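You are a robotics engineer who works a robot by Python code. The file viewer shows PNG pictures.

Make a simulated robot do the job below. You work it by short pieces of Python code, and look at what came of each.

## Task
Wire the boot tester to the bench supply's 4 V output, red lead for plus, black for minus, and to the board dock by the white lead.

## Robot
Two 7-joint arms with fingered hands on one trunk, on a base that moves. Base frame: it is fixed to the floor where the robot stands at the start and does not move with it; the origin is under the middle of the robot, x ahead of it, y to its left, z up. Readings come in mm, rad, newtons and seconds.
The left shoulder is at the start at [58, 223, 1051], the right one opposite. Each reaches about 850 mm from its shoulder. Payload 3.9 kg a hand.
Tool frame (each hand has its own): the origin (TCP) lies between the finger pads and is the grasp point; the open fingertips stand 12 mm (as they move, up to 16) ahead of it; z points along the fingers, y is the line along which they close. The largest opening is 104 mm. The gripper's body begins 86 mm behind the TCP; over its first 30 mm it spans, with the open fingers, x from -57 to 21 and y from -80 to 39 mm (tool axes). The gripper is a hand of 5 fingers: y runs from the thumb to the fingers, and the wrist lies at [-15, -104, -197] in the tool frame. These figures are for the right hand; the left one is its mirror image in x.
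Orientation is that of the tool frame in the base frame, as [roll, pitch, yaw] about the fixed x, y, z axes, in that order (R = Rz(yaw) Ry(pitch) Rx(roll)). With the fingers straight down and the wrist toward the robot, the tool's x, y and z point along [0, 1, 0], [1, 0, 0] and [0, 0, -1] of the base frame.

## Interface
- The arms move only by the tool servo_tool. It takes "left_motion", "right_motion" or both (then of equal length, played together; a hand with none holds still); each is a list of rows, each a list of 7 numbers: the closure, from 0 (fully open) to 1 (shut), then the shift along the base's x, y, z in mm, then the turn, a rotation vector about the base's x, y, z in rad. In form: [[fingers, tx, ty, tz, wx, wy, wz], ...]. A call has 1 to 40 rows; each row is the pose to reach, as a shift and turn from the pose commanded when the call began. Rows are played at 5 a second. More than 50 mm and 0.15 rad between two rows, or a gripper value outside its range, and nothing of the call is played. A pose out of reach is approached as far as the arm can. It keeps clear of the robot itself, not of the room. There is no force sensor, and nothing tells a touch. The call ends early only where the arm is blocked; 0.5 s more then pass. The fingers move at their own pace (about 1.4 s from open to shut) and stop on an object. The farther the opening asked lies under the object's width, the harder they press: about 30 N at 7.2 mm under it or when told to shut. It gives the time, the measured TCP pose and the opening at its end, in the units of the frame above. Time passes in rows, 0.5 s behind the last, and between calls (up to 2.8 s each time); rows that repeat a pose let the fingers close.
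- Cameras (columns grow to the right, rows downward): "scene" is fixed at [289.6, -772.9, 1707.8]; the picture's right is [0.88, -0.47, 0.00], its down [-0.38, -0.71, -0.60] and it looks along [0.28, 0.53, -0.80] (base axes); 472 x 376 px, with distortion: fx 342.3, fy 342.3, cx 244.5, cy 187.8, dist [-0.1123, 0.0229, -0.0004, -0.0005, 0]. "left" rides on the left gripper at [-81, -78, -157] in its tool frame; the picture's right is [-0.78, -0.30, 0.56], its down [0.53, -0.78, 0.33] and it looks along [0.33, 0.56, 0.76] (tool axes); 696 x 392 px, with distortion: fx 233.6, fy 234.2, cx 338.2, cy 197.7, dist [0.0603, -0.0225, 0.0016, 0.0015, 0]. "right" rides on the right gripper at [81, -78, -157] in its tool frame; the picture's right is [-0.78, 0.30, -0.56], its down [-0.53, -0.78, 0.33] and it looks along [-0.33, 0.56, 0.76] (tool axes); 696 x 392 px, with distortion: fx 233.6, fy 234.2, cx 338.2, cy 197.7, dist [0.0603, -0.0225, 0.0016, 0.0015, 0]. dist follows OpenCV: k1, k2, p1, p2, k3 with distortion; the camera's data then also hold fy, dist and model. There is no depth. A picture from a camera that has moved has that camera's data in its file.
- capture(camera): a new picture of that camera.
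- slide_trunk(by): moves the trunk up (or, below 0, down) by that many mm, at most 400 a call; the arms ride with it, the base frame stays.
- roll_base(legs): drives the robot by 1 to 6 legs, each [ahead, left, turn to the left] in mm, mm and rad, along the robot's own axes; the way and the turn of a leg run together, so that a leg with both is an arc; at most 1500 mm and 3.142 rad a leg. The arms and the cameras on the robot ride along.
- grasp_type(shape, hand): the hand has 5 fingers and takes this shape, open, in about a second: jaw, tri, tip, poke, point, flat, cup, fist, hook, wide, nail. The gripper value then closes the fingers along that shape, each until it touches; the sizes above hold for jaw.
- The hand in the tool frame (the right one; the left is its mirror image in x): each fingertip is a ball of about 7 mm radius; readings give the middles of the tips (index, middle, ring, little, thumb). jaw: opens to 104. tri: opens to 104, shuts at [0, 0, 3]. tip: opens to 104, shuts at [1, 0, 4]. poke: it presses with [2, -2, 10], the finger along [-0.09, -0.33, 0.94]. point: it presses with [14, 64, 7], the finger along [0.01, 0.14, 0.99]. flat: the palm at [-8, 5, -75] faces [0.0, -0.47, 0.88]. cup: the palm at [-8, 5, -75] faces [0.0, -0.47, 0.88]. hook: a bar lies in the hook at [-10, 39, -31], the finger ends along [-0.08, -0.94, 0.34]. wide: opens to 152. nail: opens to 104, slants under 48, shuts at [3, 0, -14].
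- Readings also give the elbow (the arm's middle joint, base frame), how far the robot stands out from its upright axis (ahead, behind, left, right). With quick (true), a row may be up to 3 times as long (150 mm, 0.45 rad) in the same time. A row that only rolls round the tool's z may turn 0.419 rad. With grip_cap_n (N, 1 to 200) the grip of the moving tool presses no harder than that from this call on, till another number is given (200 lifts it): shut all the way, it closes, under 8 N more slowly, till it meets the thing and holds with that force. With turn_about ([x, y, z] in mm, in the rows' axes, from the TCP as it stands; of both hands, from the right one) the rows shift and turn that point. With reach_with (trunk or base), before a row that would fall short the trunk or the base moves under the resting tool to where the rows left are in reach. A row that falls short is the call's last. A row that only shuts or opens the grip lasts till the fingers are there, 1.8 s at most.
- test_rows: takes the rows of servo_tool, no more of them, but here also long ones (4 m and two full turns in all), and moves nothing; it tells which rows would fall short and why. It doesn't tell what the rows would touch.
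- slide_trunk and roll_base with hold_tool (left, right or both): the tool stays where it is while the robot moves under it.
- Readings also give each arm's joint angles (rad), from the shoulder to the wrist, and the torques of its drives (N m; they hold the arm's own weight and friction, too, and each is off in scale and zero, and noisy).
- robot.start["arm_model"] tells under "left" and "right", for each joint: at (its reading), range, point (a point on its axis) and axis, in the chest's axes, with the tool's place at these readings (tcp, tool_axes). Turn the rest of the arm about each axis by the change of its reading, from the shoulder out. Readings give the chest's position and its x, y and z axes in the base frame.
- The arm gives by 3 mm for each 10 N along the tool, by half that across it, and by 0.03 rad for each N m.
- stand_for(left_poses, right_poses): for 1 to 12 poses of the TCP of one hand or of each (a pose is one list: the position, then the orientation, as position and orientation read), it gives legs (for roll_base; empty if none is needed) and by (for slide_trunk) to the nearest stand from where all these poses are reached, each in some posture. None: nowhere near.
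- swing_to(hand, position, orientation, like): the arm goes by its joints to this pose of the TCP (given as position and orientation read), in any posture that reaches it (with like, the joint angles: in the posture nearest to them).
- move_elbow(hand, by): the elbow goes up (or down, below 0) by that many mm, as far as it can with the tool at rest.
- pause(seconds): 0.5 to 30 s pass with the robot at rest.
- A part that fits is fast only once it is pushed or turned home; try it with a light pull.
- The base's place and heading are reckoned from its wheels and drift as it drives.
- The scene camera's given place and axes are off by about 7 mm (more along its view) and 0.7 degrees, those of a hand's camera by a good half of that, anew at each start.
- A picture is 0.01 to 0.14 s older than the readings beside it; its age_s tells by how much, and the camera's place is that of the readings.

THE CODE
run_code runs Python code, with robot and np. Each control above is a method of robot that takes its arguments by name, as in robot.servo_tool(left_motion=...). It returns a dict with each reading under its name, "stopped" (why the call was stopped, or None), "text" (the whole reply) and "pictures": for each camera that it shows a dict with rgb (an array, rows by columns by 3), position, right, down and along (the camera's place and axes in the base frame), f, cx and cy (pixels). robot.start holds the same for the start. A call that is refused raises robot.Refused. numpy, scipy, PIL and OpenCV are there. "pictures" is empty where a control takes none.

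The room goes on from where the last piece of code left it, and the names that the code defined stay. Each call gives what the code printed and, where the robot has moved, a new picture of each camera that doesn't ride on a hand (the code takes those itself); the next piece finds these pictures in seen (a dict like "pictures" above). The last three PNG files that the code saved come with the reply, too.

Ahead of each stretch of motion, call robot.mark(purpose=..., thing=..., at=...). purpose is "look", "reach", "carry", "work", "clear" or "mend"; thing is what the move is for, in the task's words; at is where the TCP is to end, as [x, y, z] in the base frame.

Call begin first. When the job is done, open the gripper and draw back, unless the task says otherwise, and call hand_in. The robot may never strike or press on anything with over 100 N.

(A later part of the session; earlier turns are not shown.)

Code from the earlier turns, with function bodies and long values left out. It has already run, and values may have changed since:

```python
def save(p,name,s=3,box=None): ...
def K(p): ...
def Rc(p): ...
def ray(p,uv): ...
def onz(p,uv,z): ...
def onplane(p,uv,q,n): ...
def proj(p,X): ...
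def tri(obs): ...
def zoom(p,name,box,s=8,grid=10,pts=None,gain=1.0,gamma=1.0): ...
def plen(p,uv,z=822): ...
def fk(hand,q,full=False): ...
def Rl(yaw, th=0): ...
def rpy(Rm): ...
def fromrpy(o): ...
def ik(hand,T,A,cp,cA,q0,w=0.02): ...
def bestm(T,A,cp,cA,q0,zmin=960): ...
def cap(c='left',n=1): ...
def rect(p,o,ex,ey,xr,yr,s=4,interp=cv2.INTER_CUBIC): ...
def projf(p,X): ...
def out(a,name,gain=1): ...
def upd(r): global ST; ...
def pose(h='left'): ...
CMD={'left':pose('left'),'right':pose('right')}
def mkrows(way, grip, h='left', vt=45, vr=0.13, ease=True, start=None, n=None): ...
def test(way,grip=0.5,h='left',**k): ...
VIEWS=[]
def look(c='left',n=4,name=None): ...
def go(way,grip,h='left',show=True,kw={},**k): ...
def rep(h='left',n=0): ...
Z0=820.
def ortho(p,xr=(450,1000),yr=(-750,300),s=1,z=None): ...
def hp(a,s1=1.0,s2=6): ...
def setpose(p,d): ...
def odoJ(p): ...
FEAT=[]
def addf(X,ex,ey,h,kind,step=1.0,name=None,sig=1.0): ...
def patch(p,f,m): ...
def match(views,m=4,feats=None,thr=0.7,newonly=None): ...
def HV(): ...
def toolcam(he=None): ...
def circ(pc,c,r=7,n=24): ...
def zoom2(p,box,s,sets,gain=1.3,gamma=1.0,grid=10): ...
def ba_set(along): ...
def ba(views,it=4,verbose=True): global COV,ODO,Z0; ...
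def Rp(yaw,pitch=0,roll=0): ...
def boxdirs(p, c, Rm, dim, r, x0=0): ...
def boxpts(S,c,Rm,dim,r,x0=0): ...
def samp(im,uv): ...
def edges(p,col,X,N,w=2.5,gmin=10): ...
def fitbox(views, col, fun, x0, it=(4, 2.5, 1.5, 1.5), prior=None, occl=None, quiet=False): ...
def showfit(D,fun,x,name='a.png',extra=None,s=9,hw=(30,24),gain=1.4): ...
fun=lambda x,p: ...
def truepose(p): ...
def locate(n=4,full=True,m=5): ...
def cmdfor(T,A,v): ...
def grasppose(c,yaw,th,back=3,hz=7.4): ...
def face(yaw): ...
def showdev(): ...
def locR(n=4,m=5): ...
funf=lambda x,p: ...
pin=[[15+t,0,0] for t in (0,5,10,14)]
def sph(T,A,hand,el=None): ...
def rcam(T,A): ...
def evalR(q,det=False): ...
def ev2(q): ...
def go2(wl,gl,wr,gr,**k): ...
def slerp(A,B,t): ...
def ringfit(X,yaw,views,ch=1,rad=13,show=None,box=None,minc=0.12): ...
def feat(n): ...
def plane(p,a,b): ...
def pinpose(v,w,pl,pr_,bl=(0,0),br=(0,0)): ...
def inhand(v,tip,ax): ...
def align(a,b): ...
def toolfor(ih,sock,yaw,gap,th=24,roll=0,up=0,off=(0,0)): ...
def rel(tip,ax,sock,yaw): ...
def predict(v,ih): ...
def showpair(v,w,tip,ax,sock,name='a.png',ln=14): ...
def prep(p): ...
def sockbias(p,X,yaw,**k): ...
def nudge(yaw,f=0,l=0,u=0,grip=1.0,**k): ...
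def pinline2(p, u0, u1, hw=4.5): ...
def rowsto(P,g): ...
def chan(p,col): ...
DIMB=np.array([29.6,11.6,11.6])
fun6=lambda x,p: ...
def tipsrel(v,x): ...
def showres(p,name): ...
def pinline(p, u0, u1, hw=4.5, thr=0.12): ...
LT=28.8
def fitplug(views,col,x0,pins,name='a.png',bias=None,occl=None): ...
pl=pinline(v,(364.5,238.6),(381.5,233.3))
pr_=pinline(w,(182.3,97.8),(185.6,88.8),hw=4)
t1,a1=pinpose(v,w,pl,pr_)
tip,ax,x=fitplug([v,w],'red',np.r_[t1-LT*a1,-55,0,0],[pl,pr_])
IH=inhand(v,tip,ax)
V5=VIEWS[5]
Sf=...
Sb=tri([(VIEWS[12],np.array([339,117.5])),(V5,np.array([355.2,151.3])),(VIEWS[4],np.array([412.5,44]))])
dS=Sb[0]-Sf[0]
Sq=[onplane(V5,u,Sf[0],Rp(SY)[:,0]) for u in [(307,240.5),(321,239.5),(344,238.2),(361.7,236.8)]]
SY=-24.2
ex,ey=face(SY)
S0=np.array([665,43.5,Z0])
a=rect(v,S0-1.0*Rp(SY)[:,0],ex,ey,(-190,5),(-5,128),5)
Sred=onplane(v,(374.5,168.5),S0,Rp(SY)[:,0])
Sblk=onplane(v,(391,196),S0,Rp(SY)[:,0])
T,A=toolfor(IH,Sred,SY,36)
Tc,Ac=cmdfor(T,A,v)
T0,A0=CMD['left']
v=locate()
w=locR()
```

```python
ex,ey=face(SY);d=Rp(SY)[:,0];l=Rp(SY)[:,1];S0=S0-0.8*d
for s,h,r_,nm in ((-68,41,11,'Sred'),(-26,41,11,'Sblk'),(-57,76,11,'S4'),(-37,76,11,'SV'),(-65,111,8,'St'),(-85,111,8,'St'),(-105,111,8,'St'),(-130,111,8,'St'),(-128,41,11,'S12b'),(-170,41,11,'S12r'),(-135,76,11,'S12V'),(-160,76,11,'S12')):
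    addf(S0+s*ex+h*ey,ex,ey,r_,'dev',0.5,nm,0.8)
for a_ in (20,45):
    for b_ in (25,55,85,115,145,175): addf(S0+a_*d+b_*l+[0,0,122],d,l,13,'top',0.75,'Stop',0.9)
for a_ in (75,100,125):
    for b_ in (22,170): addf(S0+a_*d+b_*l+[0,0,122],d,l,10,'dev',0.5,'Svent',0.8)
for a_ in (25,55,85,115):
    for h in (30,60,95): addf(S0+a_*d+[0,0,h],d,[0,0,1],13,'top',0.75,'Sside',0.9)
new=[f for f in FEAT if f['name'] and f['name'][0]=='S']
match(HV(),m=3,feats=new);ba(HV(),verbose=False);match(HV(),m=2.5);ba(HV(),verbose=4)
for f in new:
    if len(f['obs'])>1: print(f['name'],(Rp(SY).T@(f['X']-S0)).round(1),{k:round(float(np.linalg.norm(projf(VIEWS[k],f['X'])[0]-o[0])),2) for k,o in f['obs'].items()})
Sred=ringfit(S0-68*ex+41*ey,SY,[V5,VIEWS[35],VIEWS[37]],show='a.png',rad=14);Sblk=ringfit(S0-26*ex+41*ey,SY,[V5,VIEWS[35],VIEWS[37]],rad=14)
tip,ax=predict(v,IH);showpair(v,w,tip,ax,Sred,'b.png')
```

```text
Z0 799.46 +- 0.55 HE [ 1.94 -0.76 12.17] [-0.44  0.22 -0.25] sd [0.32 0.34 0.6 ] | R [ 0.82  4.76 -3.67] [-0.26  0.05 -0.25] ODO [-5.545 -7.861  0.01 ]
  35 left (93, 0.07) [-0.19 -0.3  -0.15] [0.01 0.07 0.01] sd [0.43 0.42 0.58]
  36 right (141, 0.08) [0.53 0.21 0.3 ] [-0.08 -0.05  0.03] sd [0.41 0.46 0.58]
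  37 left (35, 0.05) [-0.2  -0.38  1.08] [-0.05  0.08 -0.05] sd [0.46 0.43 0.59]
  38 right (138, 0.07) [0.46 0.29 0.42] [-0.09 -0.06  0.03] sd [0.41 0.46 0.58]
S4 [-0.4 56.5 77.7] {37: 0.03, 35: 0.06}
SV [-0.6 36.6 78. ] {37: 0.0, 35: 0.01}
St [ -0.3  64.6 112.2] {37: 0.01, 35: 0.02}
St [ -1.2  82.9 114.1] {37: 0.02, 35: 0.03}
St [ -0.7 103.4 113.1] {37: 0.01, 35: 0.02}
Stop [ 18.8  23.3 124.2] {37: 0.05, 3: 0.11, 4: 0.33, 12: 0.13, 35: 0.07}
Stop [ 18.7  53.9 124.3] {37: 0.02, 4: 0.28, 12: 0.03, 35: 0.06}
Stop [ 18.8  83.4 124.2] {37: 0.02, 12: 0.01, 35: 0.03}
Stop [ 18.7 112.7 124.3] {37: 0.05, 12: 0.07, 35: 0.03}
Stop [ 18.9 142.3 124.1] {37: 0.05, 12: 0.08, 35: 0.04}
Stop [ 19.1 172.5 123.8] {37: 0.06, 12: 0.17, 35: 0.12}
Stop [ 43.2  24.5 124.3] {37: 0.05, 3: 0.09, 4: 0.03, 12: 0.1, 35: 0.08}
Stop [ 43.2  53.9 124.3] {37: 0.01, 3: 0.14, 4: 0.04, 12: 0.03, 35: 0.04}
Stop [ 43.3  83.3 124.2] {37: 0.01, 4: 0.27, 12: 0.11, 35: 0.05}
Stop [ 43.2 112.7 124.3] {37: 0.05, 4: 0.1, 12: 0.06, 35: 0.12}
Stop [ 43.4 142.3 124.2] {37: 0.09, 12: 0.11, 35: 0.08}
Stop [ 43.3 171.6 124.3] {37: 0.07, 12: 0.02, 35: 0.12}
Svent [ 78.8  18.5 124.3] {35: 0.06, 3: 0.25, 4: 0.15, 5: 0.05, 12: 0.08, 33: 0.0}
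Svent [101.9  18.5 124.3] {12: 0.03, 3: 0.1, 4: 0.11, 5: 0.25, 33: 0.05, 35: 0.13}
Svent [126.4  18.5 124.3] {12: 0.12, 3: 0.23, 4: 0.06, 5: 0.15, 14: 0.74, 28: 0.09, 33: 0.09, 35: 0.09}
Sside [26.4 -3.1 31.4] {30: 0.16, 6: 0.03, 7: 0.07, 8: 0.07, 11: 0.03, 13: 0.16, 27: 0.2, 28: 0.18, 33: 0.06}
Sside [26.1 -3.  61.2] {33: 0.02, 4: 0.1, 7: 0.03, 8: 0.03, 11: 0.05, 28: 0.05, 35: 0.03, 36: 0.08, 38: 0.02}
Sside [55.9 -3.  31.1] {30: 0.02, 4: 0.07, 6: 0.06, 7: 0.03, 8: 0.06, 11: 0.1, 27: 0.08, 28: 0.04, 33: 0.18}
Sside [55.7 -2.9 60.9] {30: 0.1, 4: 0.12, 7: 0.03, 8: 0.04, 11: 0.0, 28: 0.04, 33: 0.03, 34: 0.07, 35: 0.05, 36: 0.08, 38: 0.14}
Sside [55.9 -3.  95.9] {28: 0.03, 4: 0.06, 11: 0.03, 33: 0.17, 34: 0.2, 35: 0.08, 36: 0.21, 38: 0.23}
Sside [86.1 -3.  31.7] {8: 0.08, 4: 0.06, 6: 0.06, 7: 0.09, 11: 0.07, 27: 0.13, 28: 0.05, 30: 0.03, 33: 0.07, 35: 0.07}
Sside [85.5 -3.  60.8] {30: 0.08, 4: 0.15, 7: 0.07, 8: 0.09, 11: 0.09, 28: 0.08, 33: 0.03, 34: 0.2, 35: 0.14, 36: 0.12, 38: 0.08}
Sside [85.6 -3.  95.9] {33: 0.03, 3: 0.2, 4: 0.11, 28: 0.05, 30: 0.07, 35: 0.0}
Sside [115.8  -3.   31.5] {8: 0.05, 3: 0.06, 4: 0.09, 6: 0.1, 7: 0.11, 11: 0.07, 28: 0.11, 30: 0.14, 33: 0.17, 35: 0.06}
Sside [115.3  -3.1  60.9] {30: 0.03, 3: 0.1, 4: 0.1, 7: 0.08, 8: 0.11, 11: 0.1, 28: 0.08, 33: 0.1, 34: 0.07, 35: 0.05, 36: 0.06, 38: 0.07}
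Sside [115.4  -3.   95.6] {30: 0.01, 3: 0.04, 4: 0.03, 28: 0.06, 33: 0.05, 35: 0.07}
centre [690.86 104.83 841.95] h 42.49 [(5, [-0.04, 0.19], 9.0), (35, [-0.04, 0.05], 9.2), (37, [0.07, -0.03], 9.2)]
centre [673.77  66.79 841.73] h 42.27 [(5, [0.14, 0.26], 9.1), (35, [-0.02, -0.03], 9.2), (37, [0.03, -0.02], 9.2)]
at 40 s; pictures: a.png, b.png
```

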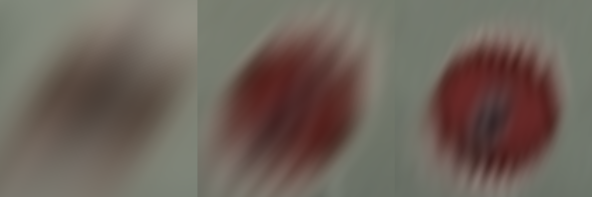

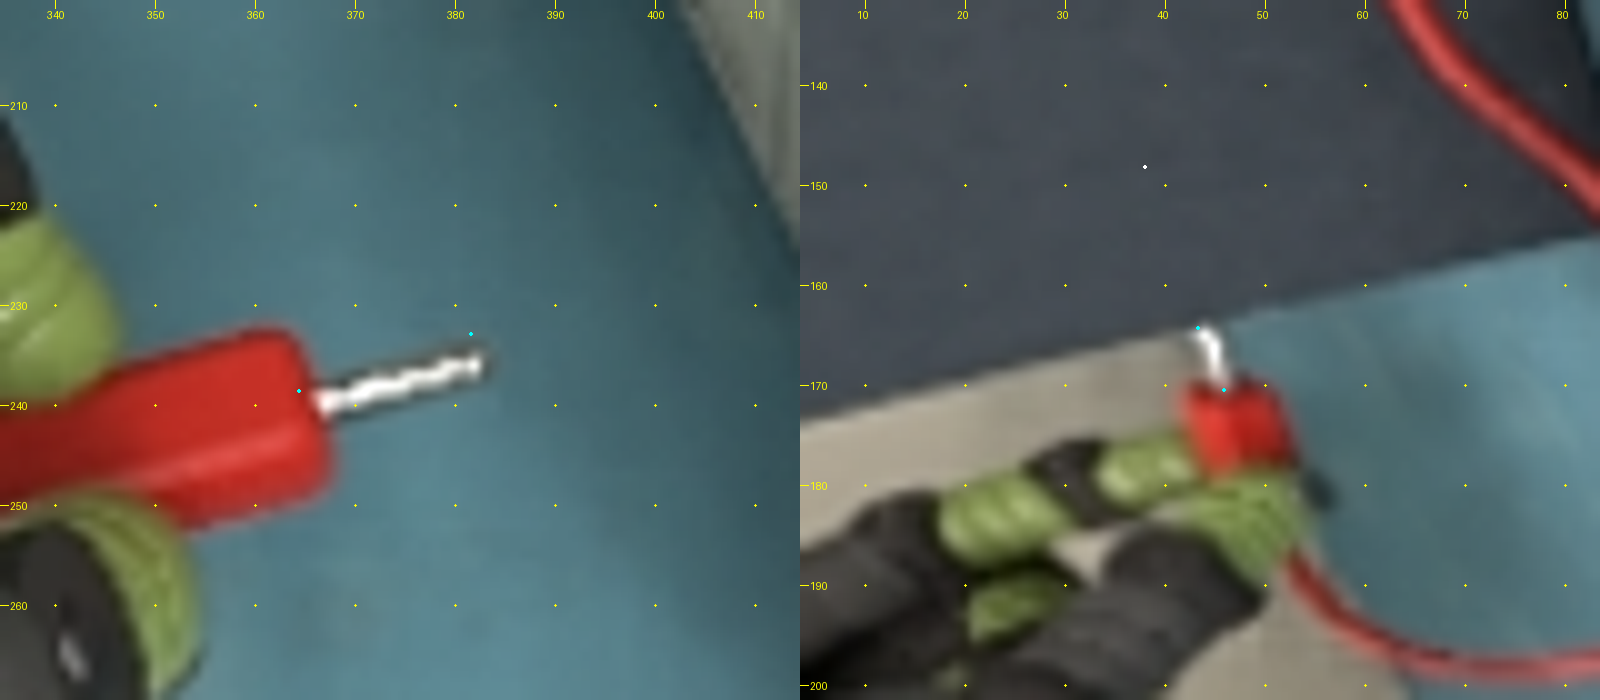

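```python
pl=pinline(v,(366,239.8),(383.7,235.4));print(pl['end'],pl['w'])
def centroid(p,c,r=2.5,ch=2):
    a=np.asarray(p['rgb'],np.float32)[...,ch];return a
a=np.asarray(w['rgb'])[162:173,40:51].mean(2).round();print(a)
def rowc(p,rows,c0,c1,ch=None):
    a=np.asarray(p['rgb'],float).min(2) if ch is None else np.asarray(p['rgb'],float)[...,ch];o=[]
    for r in rows:
        x=a[r,c0:c1+1];bg=np.linspace(x[0],x[-1],len(x));al=np.clip(x-bg,0,None);o.append((float((al*np.arange(c0,c1+1)).sum()/al.sum()),r))
    return np.array(o)
rc=rowc(w,range(165,170),42,48,0);print(rc)
k=np.polyfit(rc[:,1],rc[:,0],1)
pr_=dict(pts=rc,end=np.array([np.polyval(k,164),164]))
tip,ax=predict(v,IH);rel(tip,ax,Sred,SY)
t1,a1=pinpose(v,w,pl,pr_);rel(t1,a1,Sred,SY)
tip2,ax2,x=fitplug([v,w],'red',np.r_[tip-LT*ax,SY-4,0,0],[pl,pr_]);rel(tip2,ax2,Sred,SY)
```

```text
[383.632 235.127] 4.380220683975918
[[ 46.  46.  46.  45.  44.  46.  46.  46.  46.  53.  53.]
 [ 47.  46.  44.  42.  45.  45.  48.  52.  57.  68.  72.]
 [ 48.  47.  46.  56.  81.  62.  61.  73.  75.  74.  72.]
 [ 64.  68.  75. 113. 177. 118.  66.  69.  73.  72.  71.]
 [ 86.  78.  70.  86. 136. 190.  82.  65.  71.  72.  73.]
 [ 89.  84.  76.  75. 110. 187.  83.  65.  70.  70.  72.]
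 [ 86.  83.  79.  76.  96. 159.  99.  70.  68.  71.  71.]
 [ 88.  86.  83.  78.  90. 130. 108.  62.  50.  66.  70.]
 [ 86.  86.  77.  57.  53.  83.  95.  56.  36.  45.  54.]
 [ 86.  86.  78.  55.  42.  53.  62.  47.  42.  45.  51.]
 [ 86.  87.  83.  68.  61.  62.  55.  50.  53.  55.  54.]]
[[ 44.049 165.   ]
 [ 44.604 166.   ]
 [ 44.828 167.   ]
 [ 45.042 168.   ]
 [ 45.214 169.   ]]
tip rel socket (ahead,left,up) [-34.53   1.02   1.39] yaw 0.1 up -0.2
tip rel socket (ahead,left,up) [-33.66  -1.14   1.25] yaw 0.4 up -10.5
n [37, 15] med 0.1 sd [0.12 0.17 0.31 0.5  1.02 4.48 0.25 0.49 0.48]
[634.38 130.62 843.25 -27.23  -0.38  -9.73  29.35  10.59  11.25] pin res 0.08
tip rel socket (ahead,left,up) [-33.32  -1.15   1.49] yaw -3.0 up 0.4
at 40 s; pictures: a.png
```

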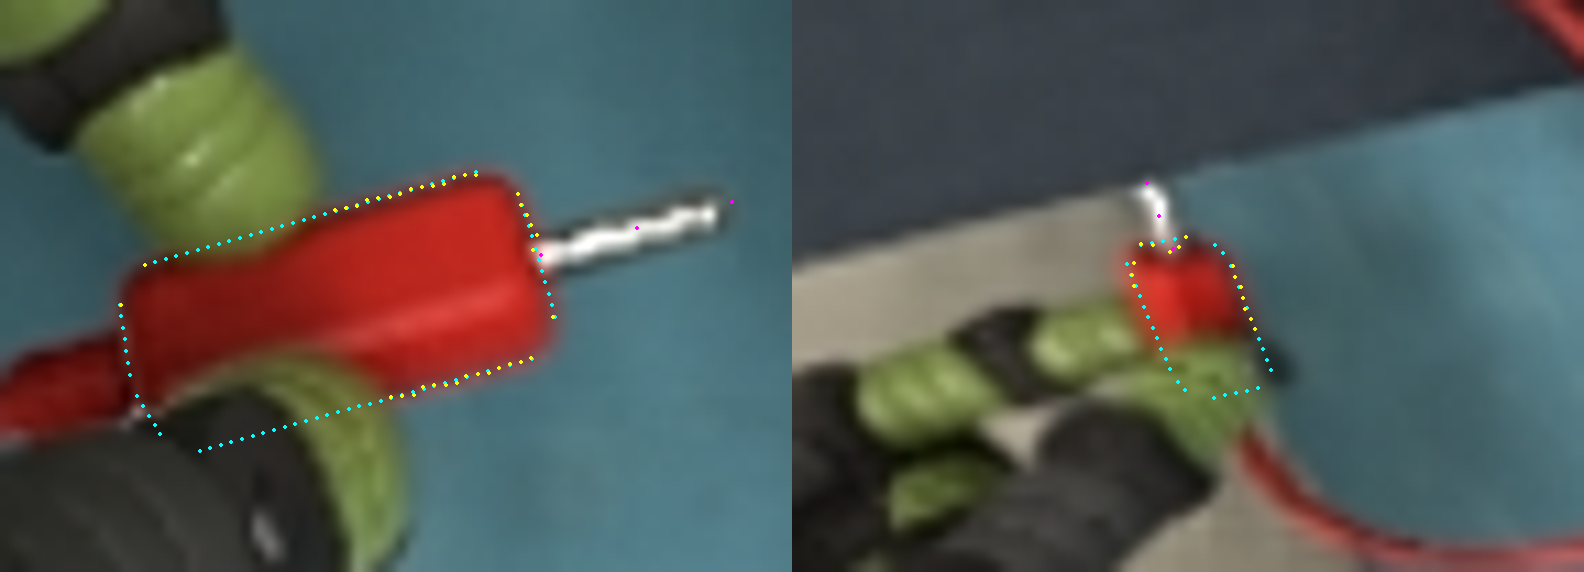

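```python
IH=inhand(v,tip2,ax2)
o,dd=ray(v,projf(v,Sred)[0]);Sred=Sred+0.3*dd
T,A=toolfor(IH,Sred,SY,4);print(T)
Tc,Ac=cmdfor(T,A,v)
robot.mark(purpose='work',thing='red lead',at=(T+18*Rp(SY)[:,0]).round().tolist())
go([(Tc,Ac)],1.0,vt=9)
v=locate()
def retrack(v,ih,sock,yaw):
    # new pin pixel in the left view; the height in the hand is kept
    tip,ax=predict(v,ih);a,b=projf(v,[tip-14*ax,tip]);pl=pinline(v,a,b)
    M=Rp(yaw);up=np.cross(ax,np.cross([0,0,1],ax));up/=np.linalg.norm(up)
    t=onplane(v,pl['end'],tip,up);r=onplane(v,pl['pts'][0],tip,up);print('pixel shift',(pl['end']-b).round(2),'w',round(pl['w'],1))
    return t,(t-r)/np.linalg.norm(t-r)
tip,ax=predict(v,IH);rel(tip,ax,Sred,SY);print('socket bias',sockbias(v,Sred,SY))
rel(*retrack(v,IH,Sred,SY),Sred,SY)
def showl(v,tip,ax,sock,name='a.png',ln=14):
    c=np.round(projf(v,tip-8*ax)[0]).astype(int)
    zoom2(v,(c[0]-50,c[1]-32,c[0]+35,c[1]+32),11,[(projf(v,[tip,tip-ln*ax]),(0,255,255)),(projf(v,[sock]),(255,255,255))],gain=1.5,gamma=.9).save(name)
showl(v,tip,ax,Sred)
```

```text
[654.574 122.295 849.262]
4 rows t 41.2 pos [654.7 123.2 847.8] err [ 0.5 -1.2  0.5] rot err deg [0.16 0.11 0.16] open 12.0 
  q [1.967, 0.998, -2.037, 1.251, 1.185, -0.831, 1.527] elbow [247.0, -9.1, 1084.1] 
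  tips [[-3.7, 7.4, 2.6], [8.9, -2.3, -58.6], [25.5, -3.3, -65.6], [36.9, -4.4, -71.1], [-0.7, -13.1, 2.5]] 
  tau [16.24, -4.67, 5.38, 0.04, -0.66, 0.72, -0.09]
Z0 799.48 +- 0.54 HE [ 1.95 -0.76 12.19] [-0.44  0.21 -0.26] sd [0.32 0.34 0.6 ] | R [ 0.8   4.75 -3.65] [-0.26  0.05 -0.25] ODO [-5.569 -7.947  0.011]
  39 left (22, 0.08) [ 0.28  0.24 -0.09] [-0.03  0.05  0.  ] sd [0.42 0.41 0.58]
true-cmd [ 1.26 -2.2   1.15] [0.09 0.24 0.13] true [655.49 122.21 848.46]
tip rel socket (ahead,left,up) [-3.16  0.29 -0.94] yaw 0.0 up -0.2
socket bias [-0.19  -0.578]
pixel shift [-0.23  0.67] w 4.9
tip rel socket (ahead,left,up) [-3.49 -0.18 -0.94] yaw -1.4 up -0.2
at 41 s; pictures: scene, a.png
```

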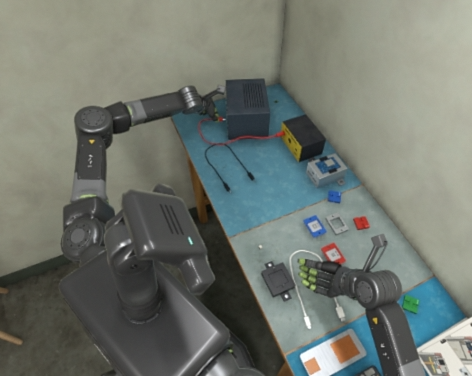

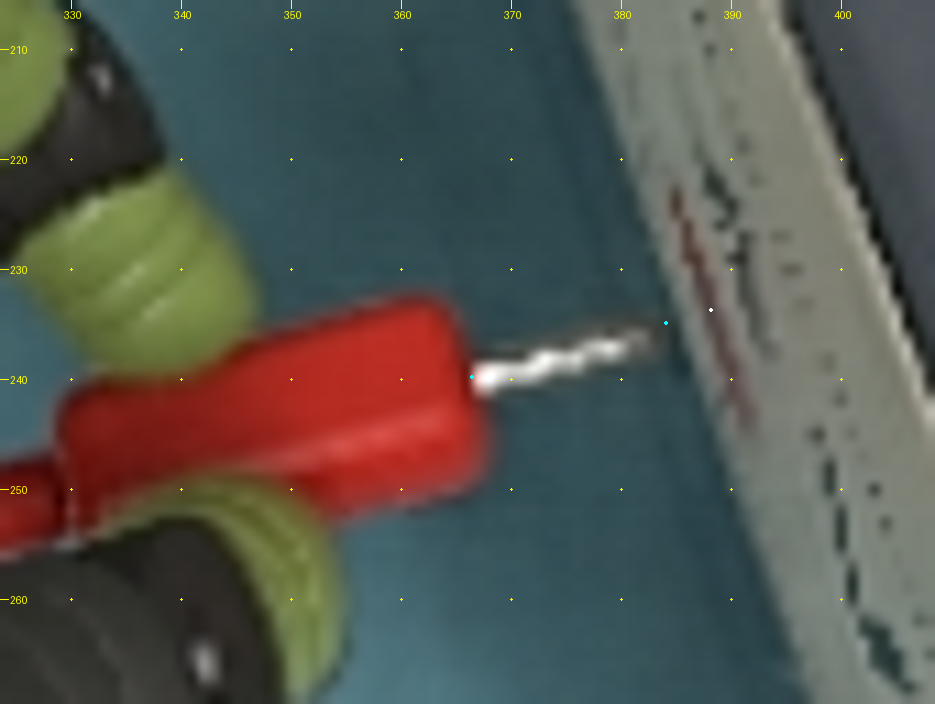

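```python
T0,A0=CMD['left'];M=Rp(SY)
rowsto([T0+M@[0.8,0.2,0.9],T0+M@[2.5,0.25,0.9],T0+M@[5.5,0.25,0.8],T0+M@[9,0.25,0.6]],[1]*4)
v=locate()
tip,ax=predict(v,IH);rel(tip,ax,Sred,SY);showl(v,tip,ax,Sred)
```

```text
4 rows t 42.4 pos [660.3 121.  849.2] err [-2.2  0.   1.3] rot err deg [0.16 0.11 0.22] open 12.1 
  q [2.023, 0.962, -2.121, 1.234, 1.229, -0.808, 1.543] elbow [253.1, -19.6, 1096.0] 
  tips [[-2.1, 6.5, 2.0], [8.9, -2.3, -58.6], [25.5, -3.3, -65.6], [36.9, -4.4, -71.1], [-3.1, -10.3, 0.6]] 
  tau [16.44, -7.88, 5.35, 0.17, -0.35, 1.35, -0.13]
Z0 799.49 +- 0.54 HE [ 1.94 -0.76 12.14] [-0.44  0.21 -0.26] sd [0.32 0.34 0.59] | R [ 0.83  4.81 -3.67] [-0.25  0.05 -0.25] ODO [-5.506 -7.89   0.01 ]
  40 left (20, 0.12) [-0.39 -0.07  0.38] [-0.03  0.    0.  ] sd [0.41 0.4  0.58]
true-cmd [-0.17 -0.79  2.54] [0.17 0.15 0.27] true [662.37 120.16 850.45]
tip rel socket (ahead,left,up) [3.96 1.35 1.08] yaw 0.1 up -0.2
at 42 s; pictures: scene, a.png
```

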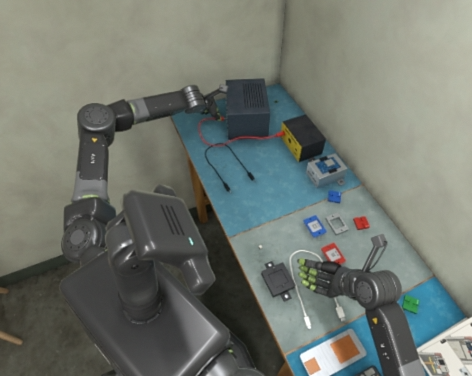

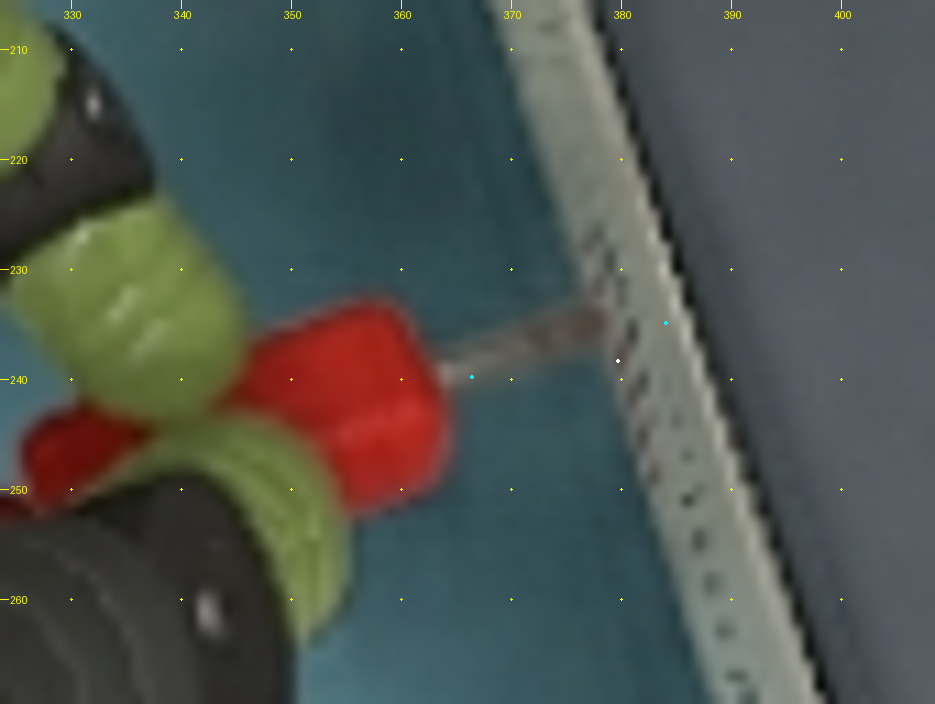

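```python
w=locR();s_=look('scene')
zoom2(w,(5,135,95,205),12,[(projf(w,[tip,tip-14*ax,tip-44*ax]),(0,255,255))],gain=1.6,gamma=.8).save('a.png')
zoom(s_,'b.png',(180,85,260,155),12,gain=1.4)
zoom(v,'c.png',(285,195,400,285),10,gain=1.8,gamma=.8)
print(v['tips'])
```

```text
Z0 799.46 +- 0.53 HE [ 1.93 -0.75 12.14] [-0.44  0.21 -0.25] sd [0.32 0.34 0.59] | R [ 0.77  4.82 -3.69] [-0.24  0.06 -0.25] ODO [-5.525 -7.939  0.01 ]
  41 right (139, 0.09) [0.44 0.18 0.33] [-0.08 -0.04  0.03] sd [0.4  0.45 0.57]
[[ -2.1   6.5   2. ]
 [  8.9  -2.3 -58.6]
 [ 25.5  -3.3 -65.6]
 [ 36.9  -4.4 -71.1]
 [ -3.1 -10.3   0.6]]
at 43 s; pictures: a.png, b.png, c.png
```

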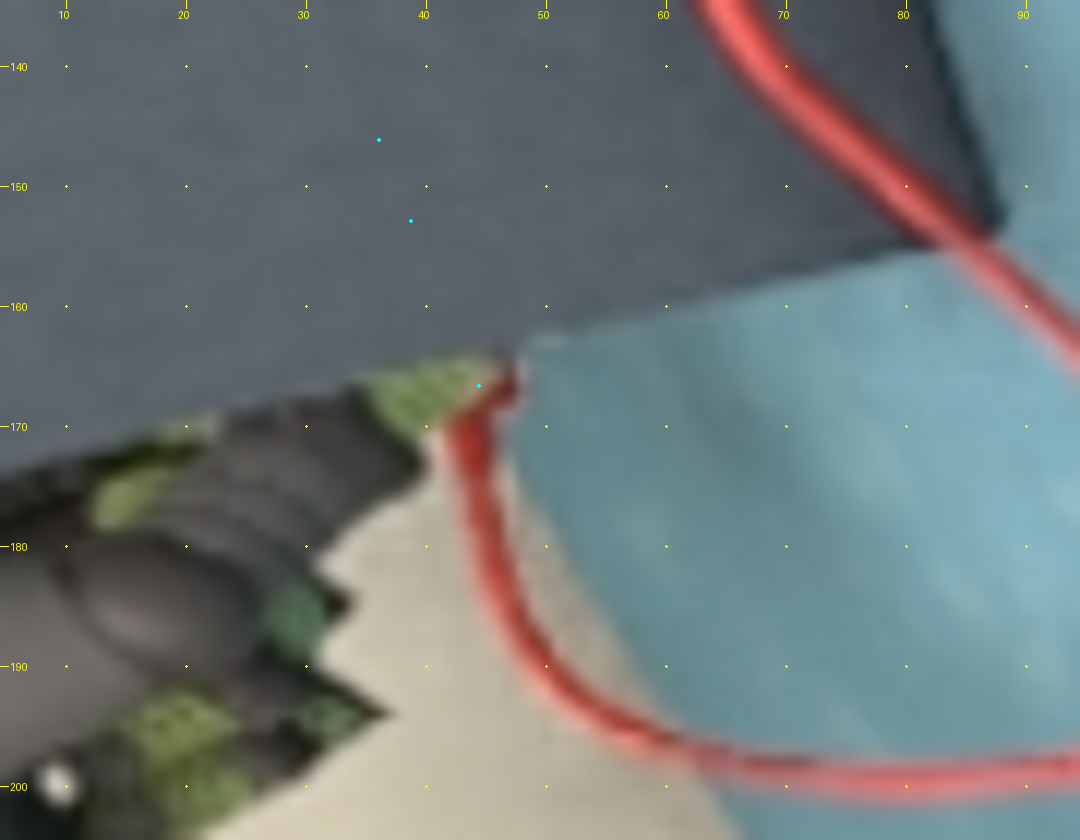

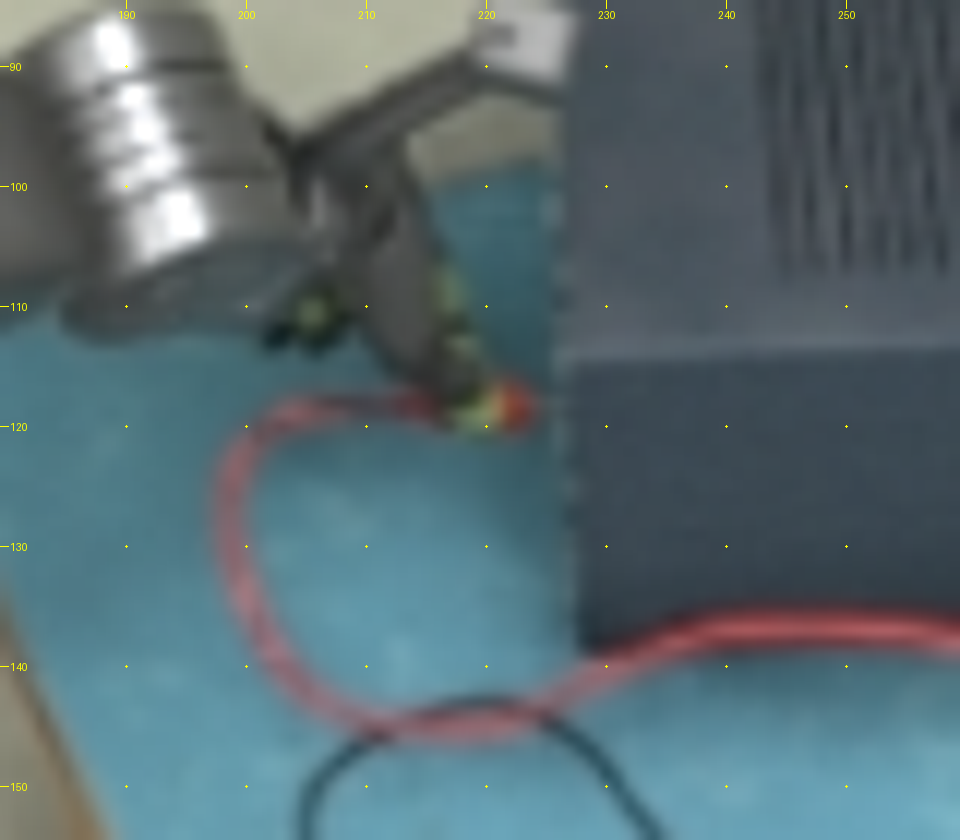

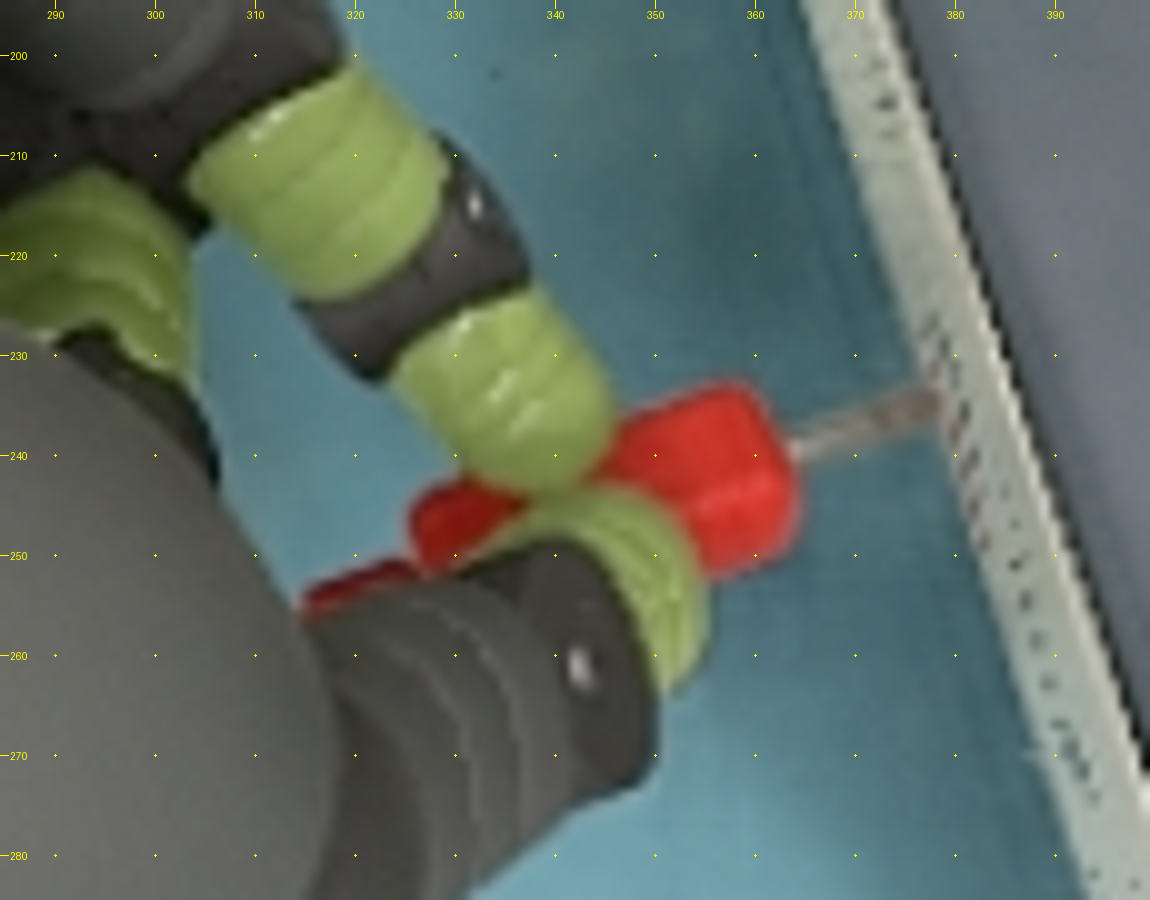

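```python
robot.mark(purpose='mend',thing='red lead',at=[628,136,850])
nudge(SY,-38,0,0,vt=12)
v=locate();w=locR()
tip,ax=predict(v,IH);showpair(v,w,tip,ax,Sred)
```

```text
4 rows t 44.1 pos [628.3 135.3 849. ] err [ 0.4 -1.2  1.1] rot err deg [0.16 0.11 0.16] open 7.5 
  q [2.046, 1.068, -2.117, 1.311, 1.203, -0.808, 1.51] elbow [224.3, -8.5, 1092.6] 
  tips [[-7.8, 4.8, 3.4], [8.9, -2.3, -58.6], [25.2, -3.8, -66.4], [36.1, -5.1, -70.3], [1.3, -10.0, 2.2]] 
  tau [15.14, -6.42, 5.14, -0.27, -0.64, 0.85, -0.16]
Z0 799.5 +- 0.53 HE [ 1.93 -0.75 12.12] [-0.44  0.21 -0.25] sd [0.32 0.33 0.59] | R [ 0.75  4.82 -3.69] [-0.25  0.06 -0.25] ODO [-5.474 -7.96   0.01 ]
  43 left (37, 0.09) [-0.2   0.28  0.25] [ 0.07 -0.    0.04] sd [0.41 0.39 0.57]
true-cmd [ 2.23 -2.36  1.64] [0.13 0.15 0.18] true [630.11 134.17 849.55]
Z0 799.5 +- 0.53 HE [ 1.92 -0.74 12.12] [-0.43  0.21 -0.26] sd [0.32 0.33 0.59] | R [ 0.68  4.79 -3.7 ] [-0.24  0.07 -0.25] ODO [-5.488 -7.981  0.01 ]
  44 right (137, 0.08) [0.38 0.22 0.28] [-0.07 -0.04  0.03] sd [0.39 0.45 0.57]
at 45 s; pictures: scene, a.png
```

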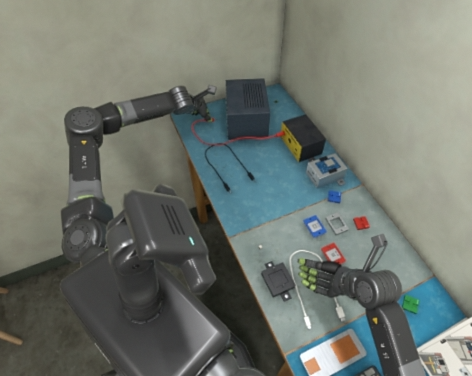

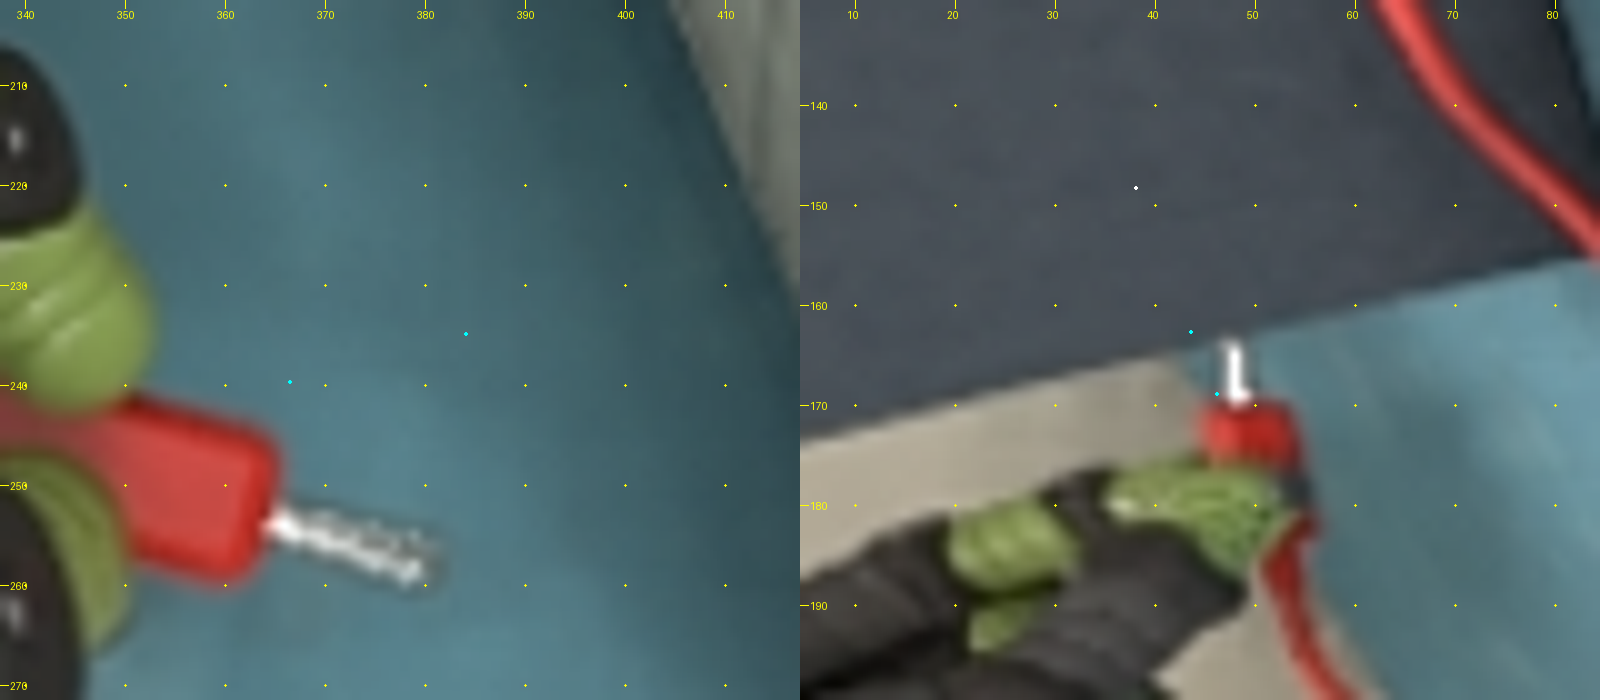

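```python
T0,A0=CMD['left']
rowsto([T0+[-1,1,-12],T0+[-2,2,-25],T0+[-3,2,-32],T0+[-3,2,-33.5],T0+[-3,2,-33.5],T0+[-3,2,-33]],[1,1,1,0.93,0.8,0.7])
go([(CMD['left'][0]+[-2,0,30],A0)],0.7,vt=14)
v=locate();w=locR();save(v,'l.png',2);zoom(w,'a.png',(20,140,130,230),10,gain=1.4)
```

```text
6 rows t 47.5 pos [624.6 138.3 816. ] err [-0.3 -0.2  1.1] rot err deg [0.16 0.11 0.16] open 33.0 
  q [1.974, 1.072, -2.117, 1.302, 1.154, -0.749, 1.557] elbow [226.5, -5.1, 1079.1] 
  tips [[-0.3, 22.4, 4.2], [9.6, -3.7, -46.6], [24.9, -7.1, -55.1], [35.6, -7.7, -62.0], [-0.7, -22.7, 2.9]] 
  tau [15.32, -5.26, 5.22, 0.02, -0.64, 0.84, -0.12]
3 rows t 48.5 pos [622.  137.9 846.2] err [-0.9 -0.6  1.3] rot err deg [0.16 0.11 0.16] open 32.9 
  q [2.025, 1.091, -2.086, 1.319, 1.187, -0.813, 1.499] elbow [218.7, -7.1, 1087.7] 
  tips [[-0.3, 22.4, 4.2], [9.6, -3.7, -46.6], [24.9, -7.1, -55.1], [35.4, -8.7, -62.5], [-0.7, -22.7, 2.9]] 
  tau [15.19, -5.66, 5.13, 0.15, -0.6, 0.72, -0.21]
Z0 799.55 +- 0.53 HE [ 1.92 -0.74 12.13] [-0.43  0.21 -0.25] sd [0.32 0.33 0.58] | R [ 0.62  4.77 -3.66] [-0.24  0.07 -0.24] ODO [-5.406 -8.03   0.01 ]
  45 left (37, 0.12) [-0.39  0.54 -0.14] [ 0.01 -0.03  0.  ] sd [0.4  0.39 0.57]
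true-cmd [ 1.01 -1.08  1.83] [0.1  0.13 0.17] true [623.89 137.45 846.73]
Z0 799.55 +- 0.52 HE [ 1.92 -0.74 12.12] [-0.43  0.21 -0.25] sd [0.32 0.33 0.58] | R [ 0.59  4.73 -3.66] [-0.24  0.07 -0.25] ODO [-5.429 -8.038  0.01 ]
  46 right (134, 0.07) [0.3  0.16 0.18] [-0.05 -0.04  0.02] sd [0.39 0.45 0.56]
at 49 s; pictures: scene, l.png, a.png
```

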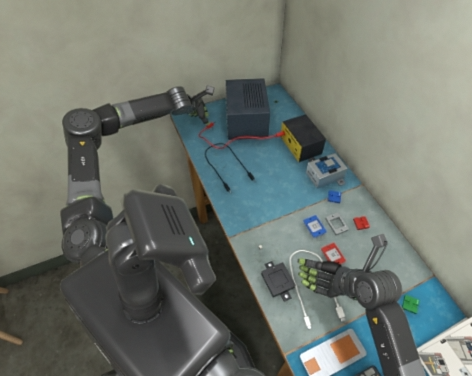

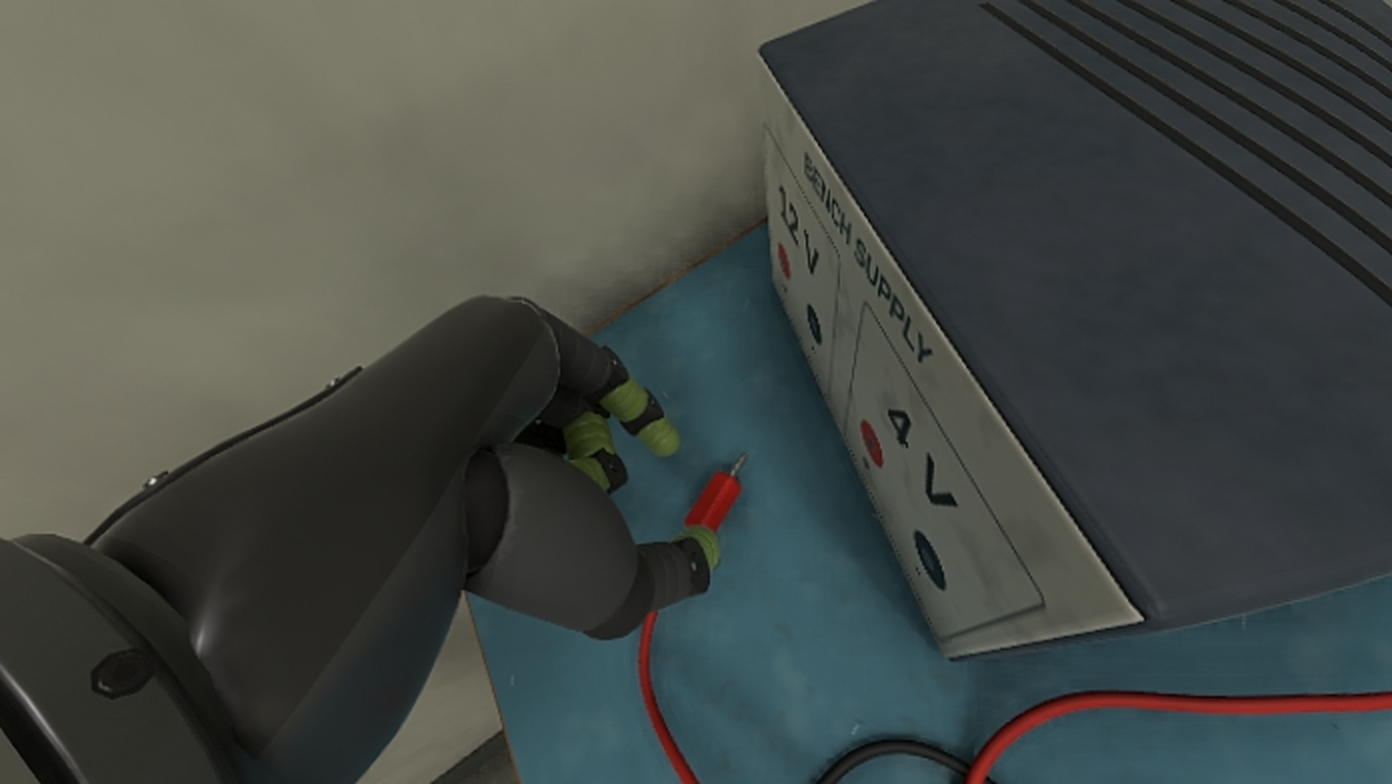

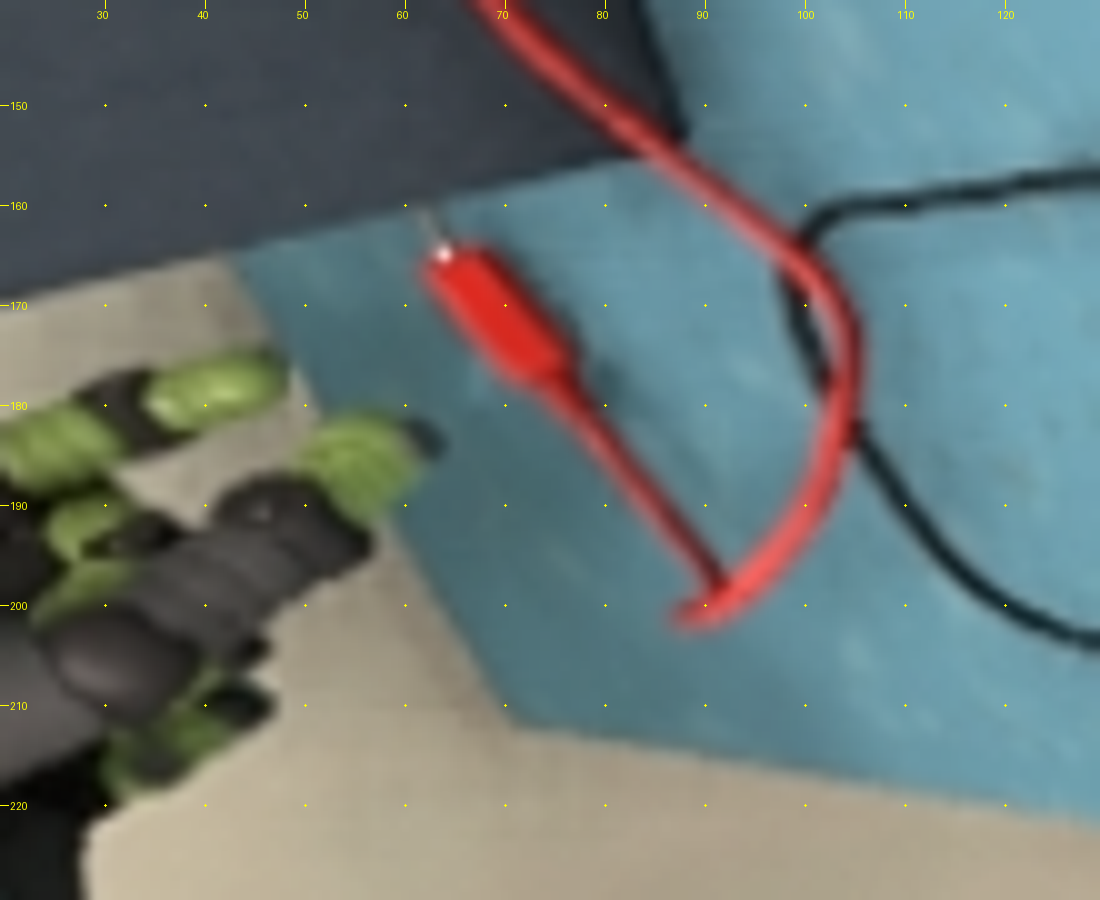

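```python
t_=onz(v,(372.5,227),Z0+6);r_=onz(v,(365.5,238),Z0+6);yw=np.degrees(np.arctan2(*(t_-r_)[[1,0]]));c0=r_-15*Rp(yw)[:,0];print(t_,r_,yw)
xR2,D=fitbox([v,w],'red',funf,[c0[0],c0[1],yw]);print(xR2)
x,D=fitbox([v,w],'red',fun6,[xR2[0],xR2[1],6,xR2[2],0,0]);print(x);showfit(D,fun6,x,'a.png',pin)
r=upd(robot.grasp_type(shape='nail',hand='left'));rep()
A=Rl(xR2[2],15);T=np.array([xR2[0],xR2[1],Z0+38])-4*Rp(xR2[2])[:,0]
Tc,Ac=cmdfor(T,A,v);test([(Tc,Ac),(Tc-[0,0,35],Ac)])
go([(Tc,Ac)],[0.1,0.74],n=7)
v=locate();w=locR()
zoom(v,'b.png',(250,150,420,310),6,gain=1.5);zoom(w,'c.png',(10,130,130,230),9,gain=1.4)
```

```text
[660.693 145.885 805.547] [648.753 141.741 805.547] 19.14078423298138
n [40, 23] med 0.27 sd [0.26 0.1  0.54]
[633.253 136.625  18.189]
n [42, 19] med 0.1 sd [0.14 0.1  0.19 0.55 1.32 1.37]
[634.112 137.233   5.196  19.913   2.806  -7.019]
0 rows t 49.4 pos [622.1 137.9 845.8] err [-0.8 -0.6  0.9] rot err deg [0.16 0.11 0.16] open 103.3 
  q [2.023, 1.091, -2.086, 1.318, 1.187, -0.813, 1.499] elbow [218.5, -6.1, 1087.0] 
  tips [[-0.3, 57.7, 2.6], [9.6, -3.7, -46.6], [24.9, -7.1, -55.1], [35.4, -8.7, -62.5], [0.5, -58.9, 1.9]] 
  tau [15.29, -5.93, 5.31, -0.3, -0.65, 0.9, -0.1]
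8 rows: every row is in reach
left fingertips at the last pose, as now bent (base frame): [[611.0, 191.0, 800.0], [609.0, 125.0, 846.0], [593.0, 117.0, 849.0], [582.0, 111.0, 853.0], [647.0, 80.0, 801.0]]
7 rows t 52.0 pos [627.9 136.6 839.2] err [-0.6  0.1  3.5] rot err deg [0.09 0.06 0.  ] open 26.2 
  q [1.99, 0.81, -2.117, 1.131, 1.171, -1.297, 2.058] elbow [306.3, -35.9, 1093.6] 
  tips [[-2.7, 21.0, -13.1], [9.6, -3.7, -46.6], [24.9, -7.1, -55.1], [35.4, -8.7, -62.5], [-1.2, -20.6, -15.4]] 
  tau [17.73, -4.17, 3.94, -0.93, -1.01, 0.45, -0.09]
Z0 799.55 +- 0.51 HE [ 1.87 -0.69 12.06] [-0.44  0.21 -0.26] sd [0.31 0.33 0.56] | R [ 0.64  4.78 -3.71] [-0.24  0.07 -0.25] ODO [-5.51 -8.07  0.01]
  47 left (15, 0.11) [ 0.35 -0.54 -0.06] [-0.06 -0.04 -0.01] sd [0.39 0.38 0.55]
true-cmd [ 0.44 -0.26  1.96] [0.12 0.21 0.  ] true [628.9  136.21 837.65]
Z0 799.55 +- 0.51 HE [ 1.86 -0.68 12.06] [-0.43  0.21 -0.26] sd [0.31 0.33 0.56] | R [ 0.61  4.77 -3.7 ] [-0.24  0.08 -0.25] ODO [-5.517 -8.103  0.01 ]
  48 right (137, 0.07) [0.27 0.14 0.18] [-0.05 -0.03  0.02] sd [0.38 0.44 0.55]
at 52 s; pictures: scene, a.png, b.png, c.png
```

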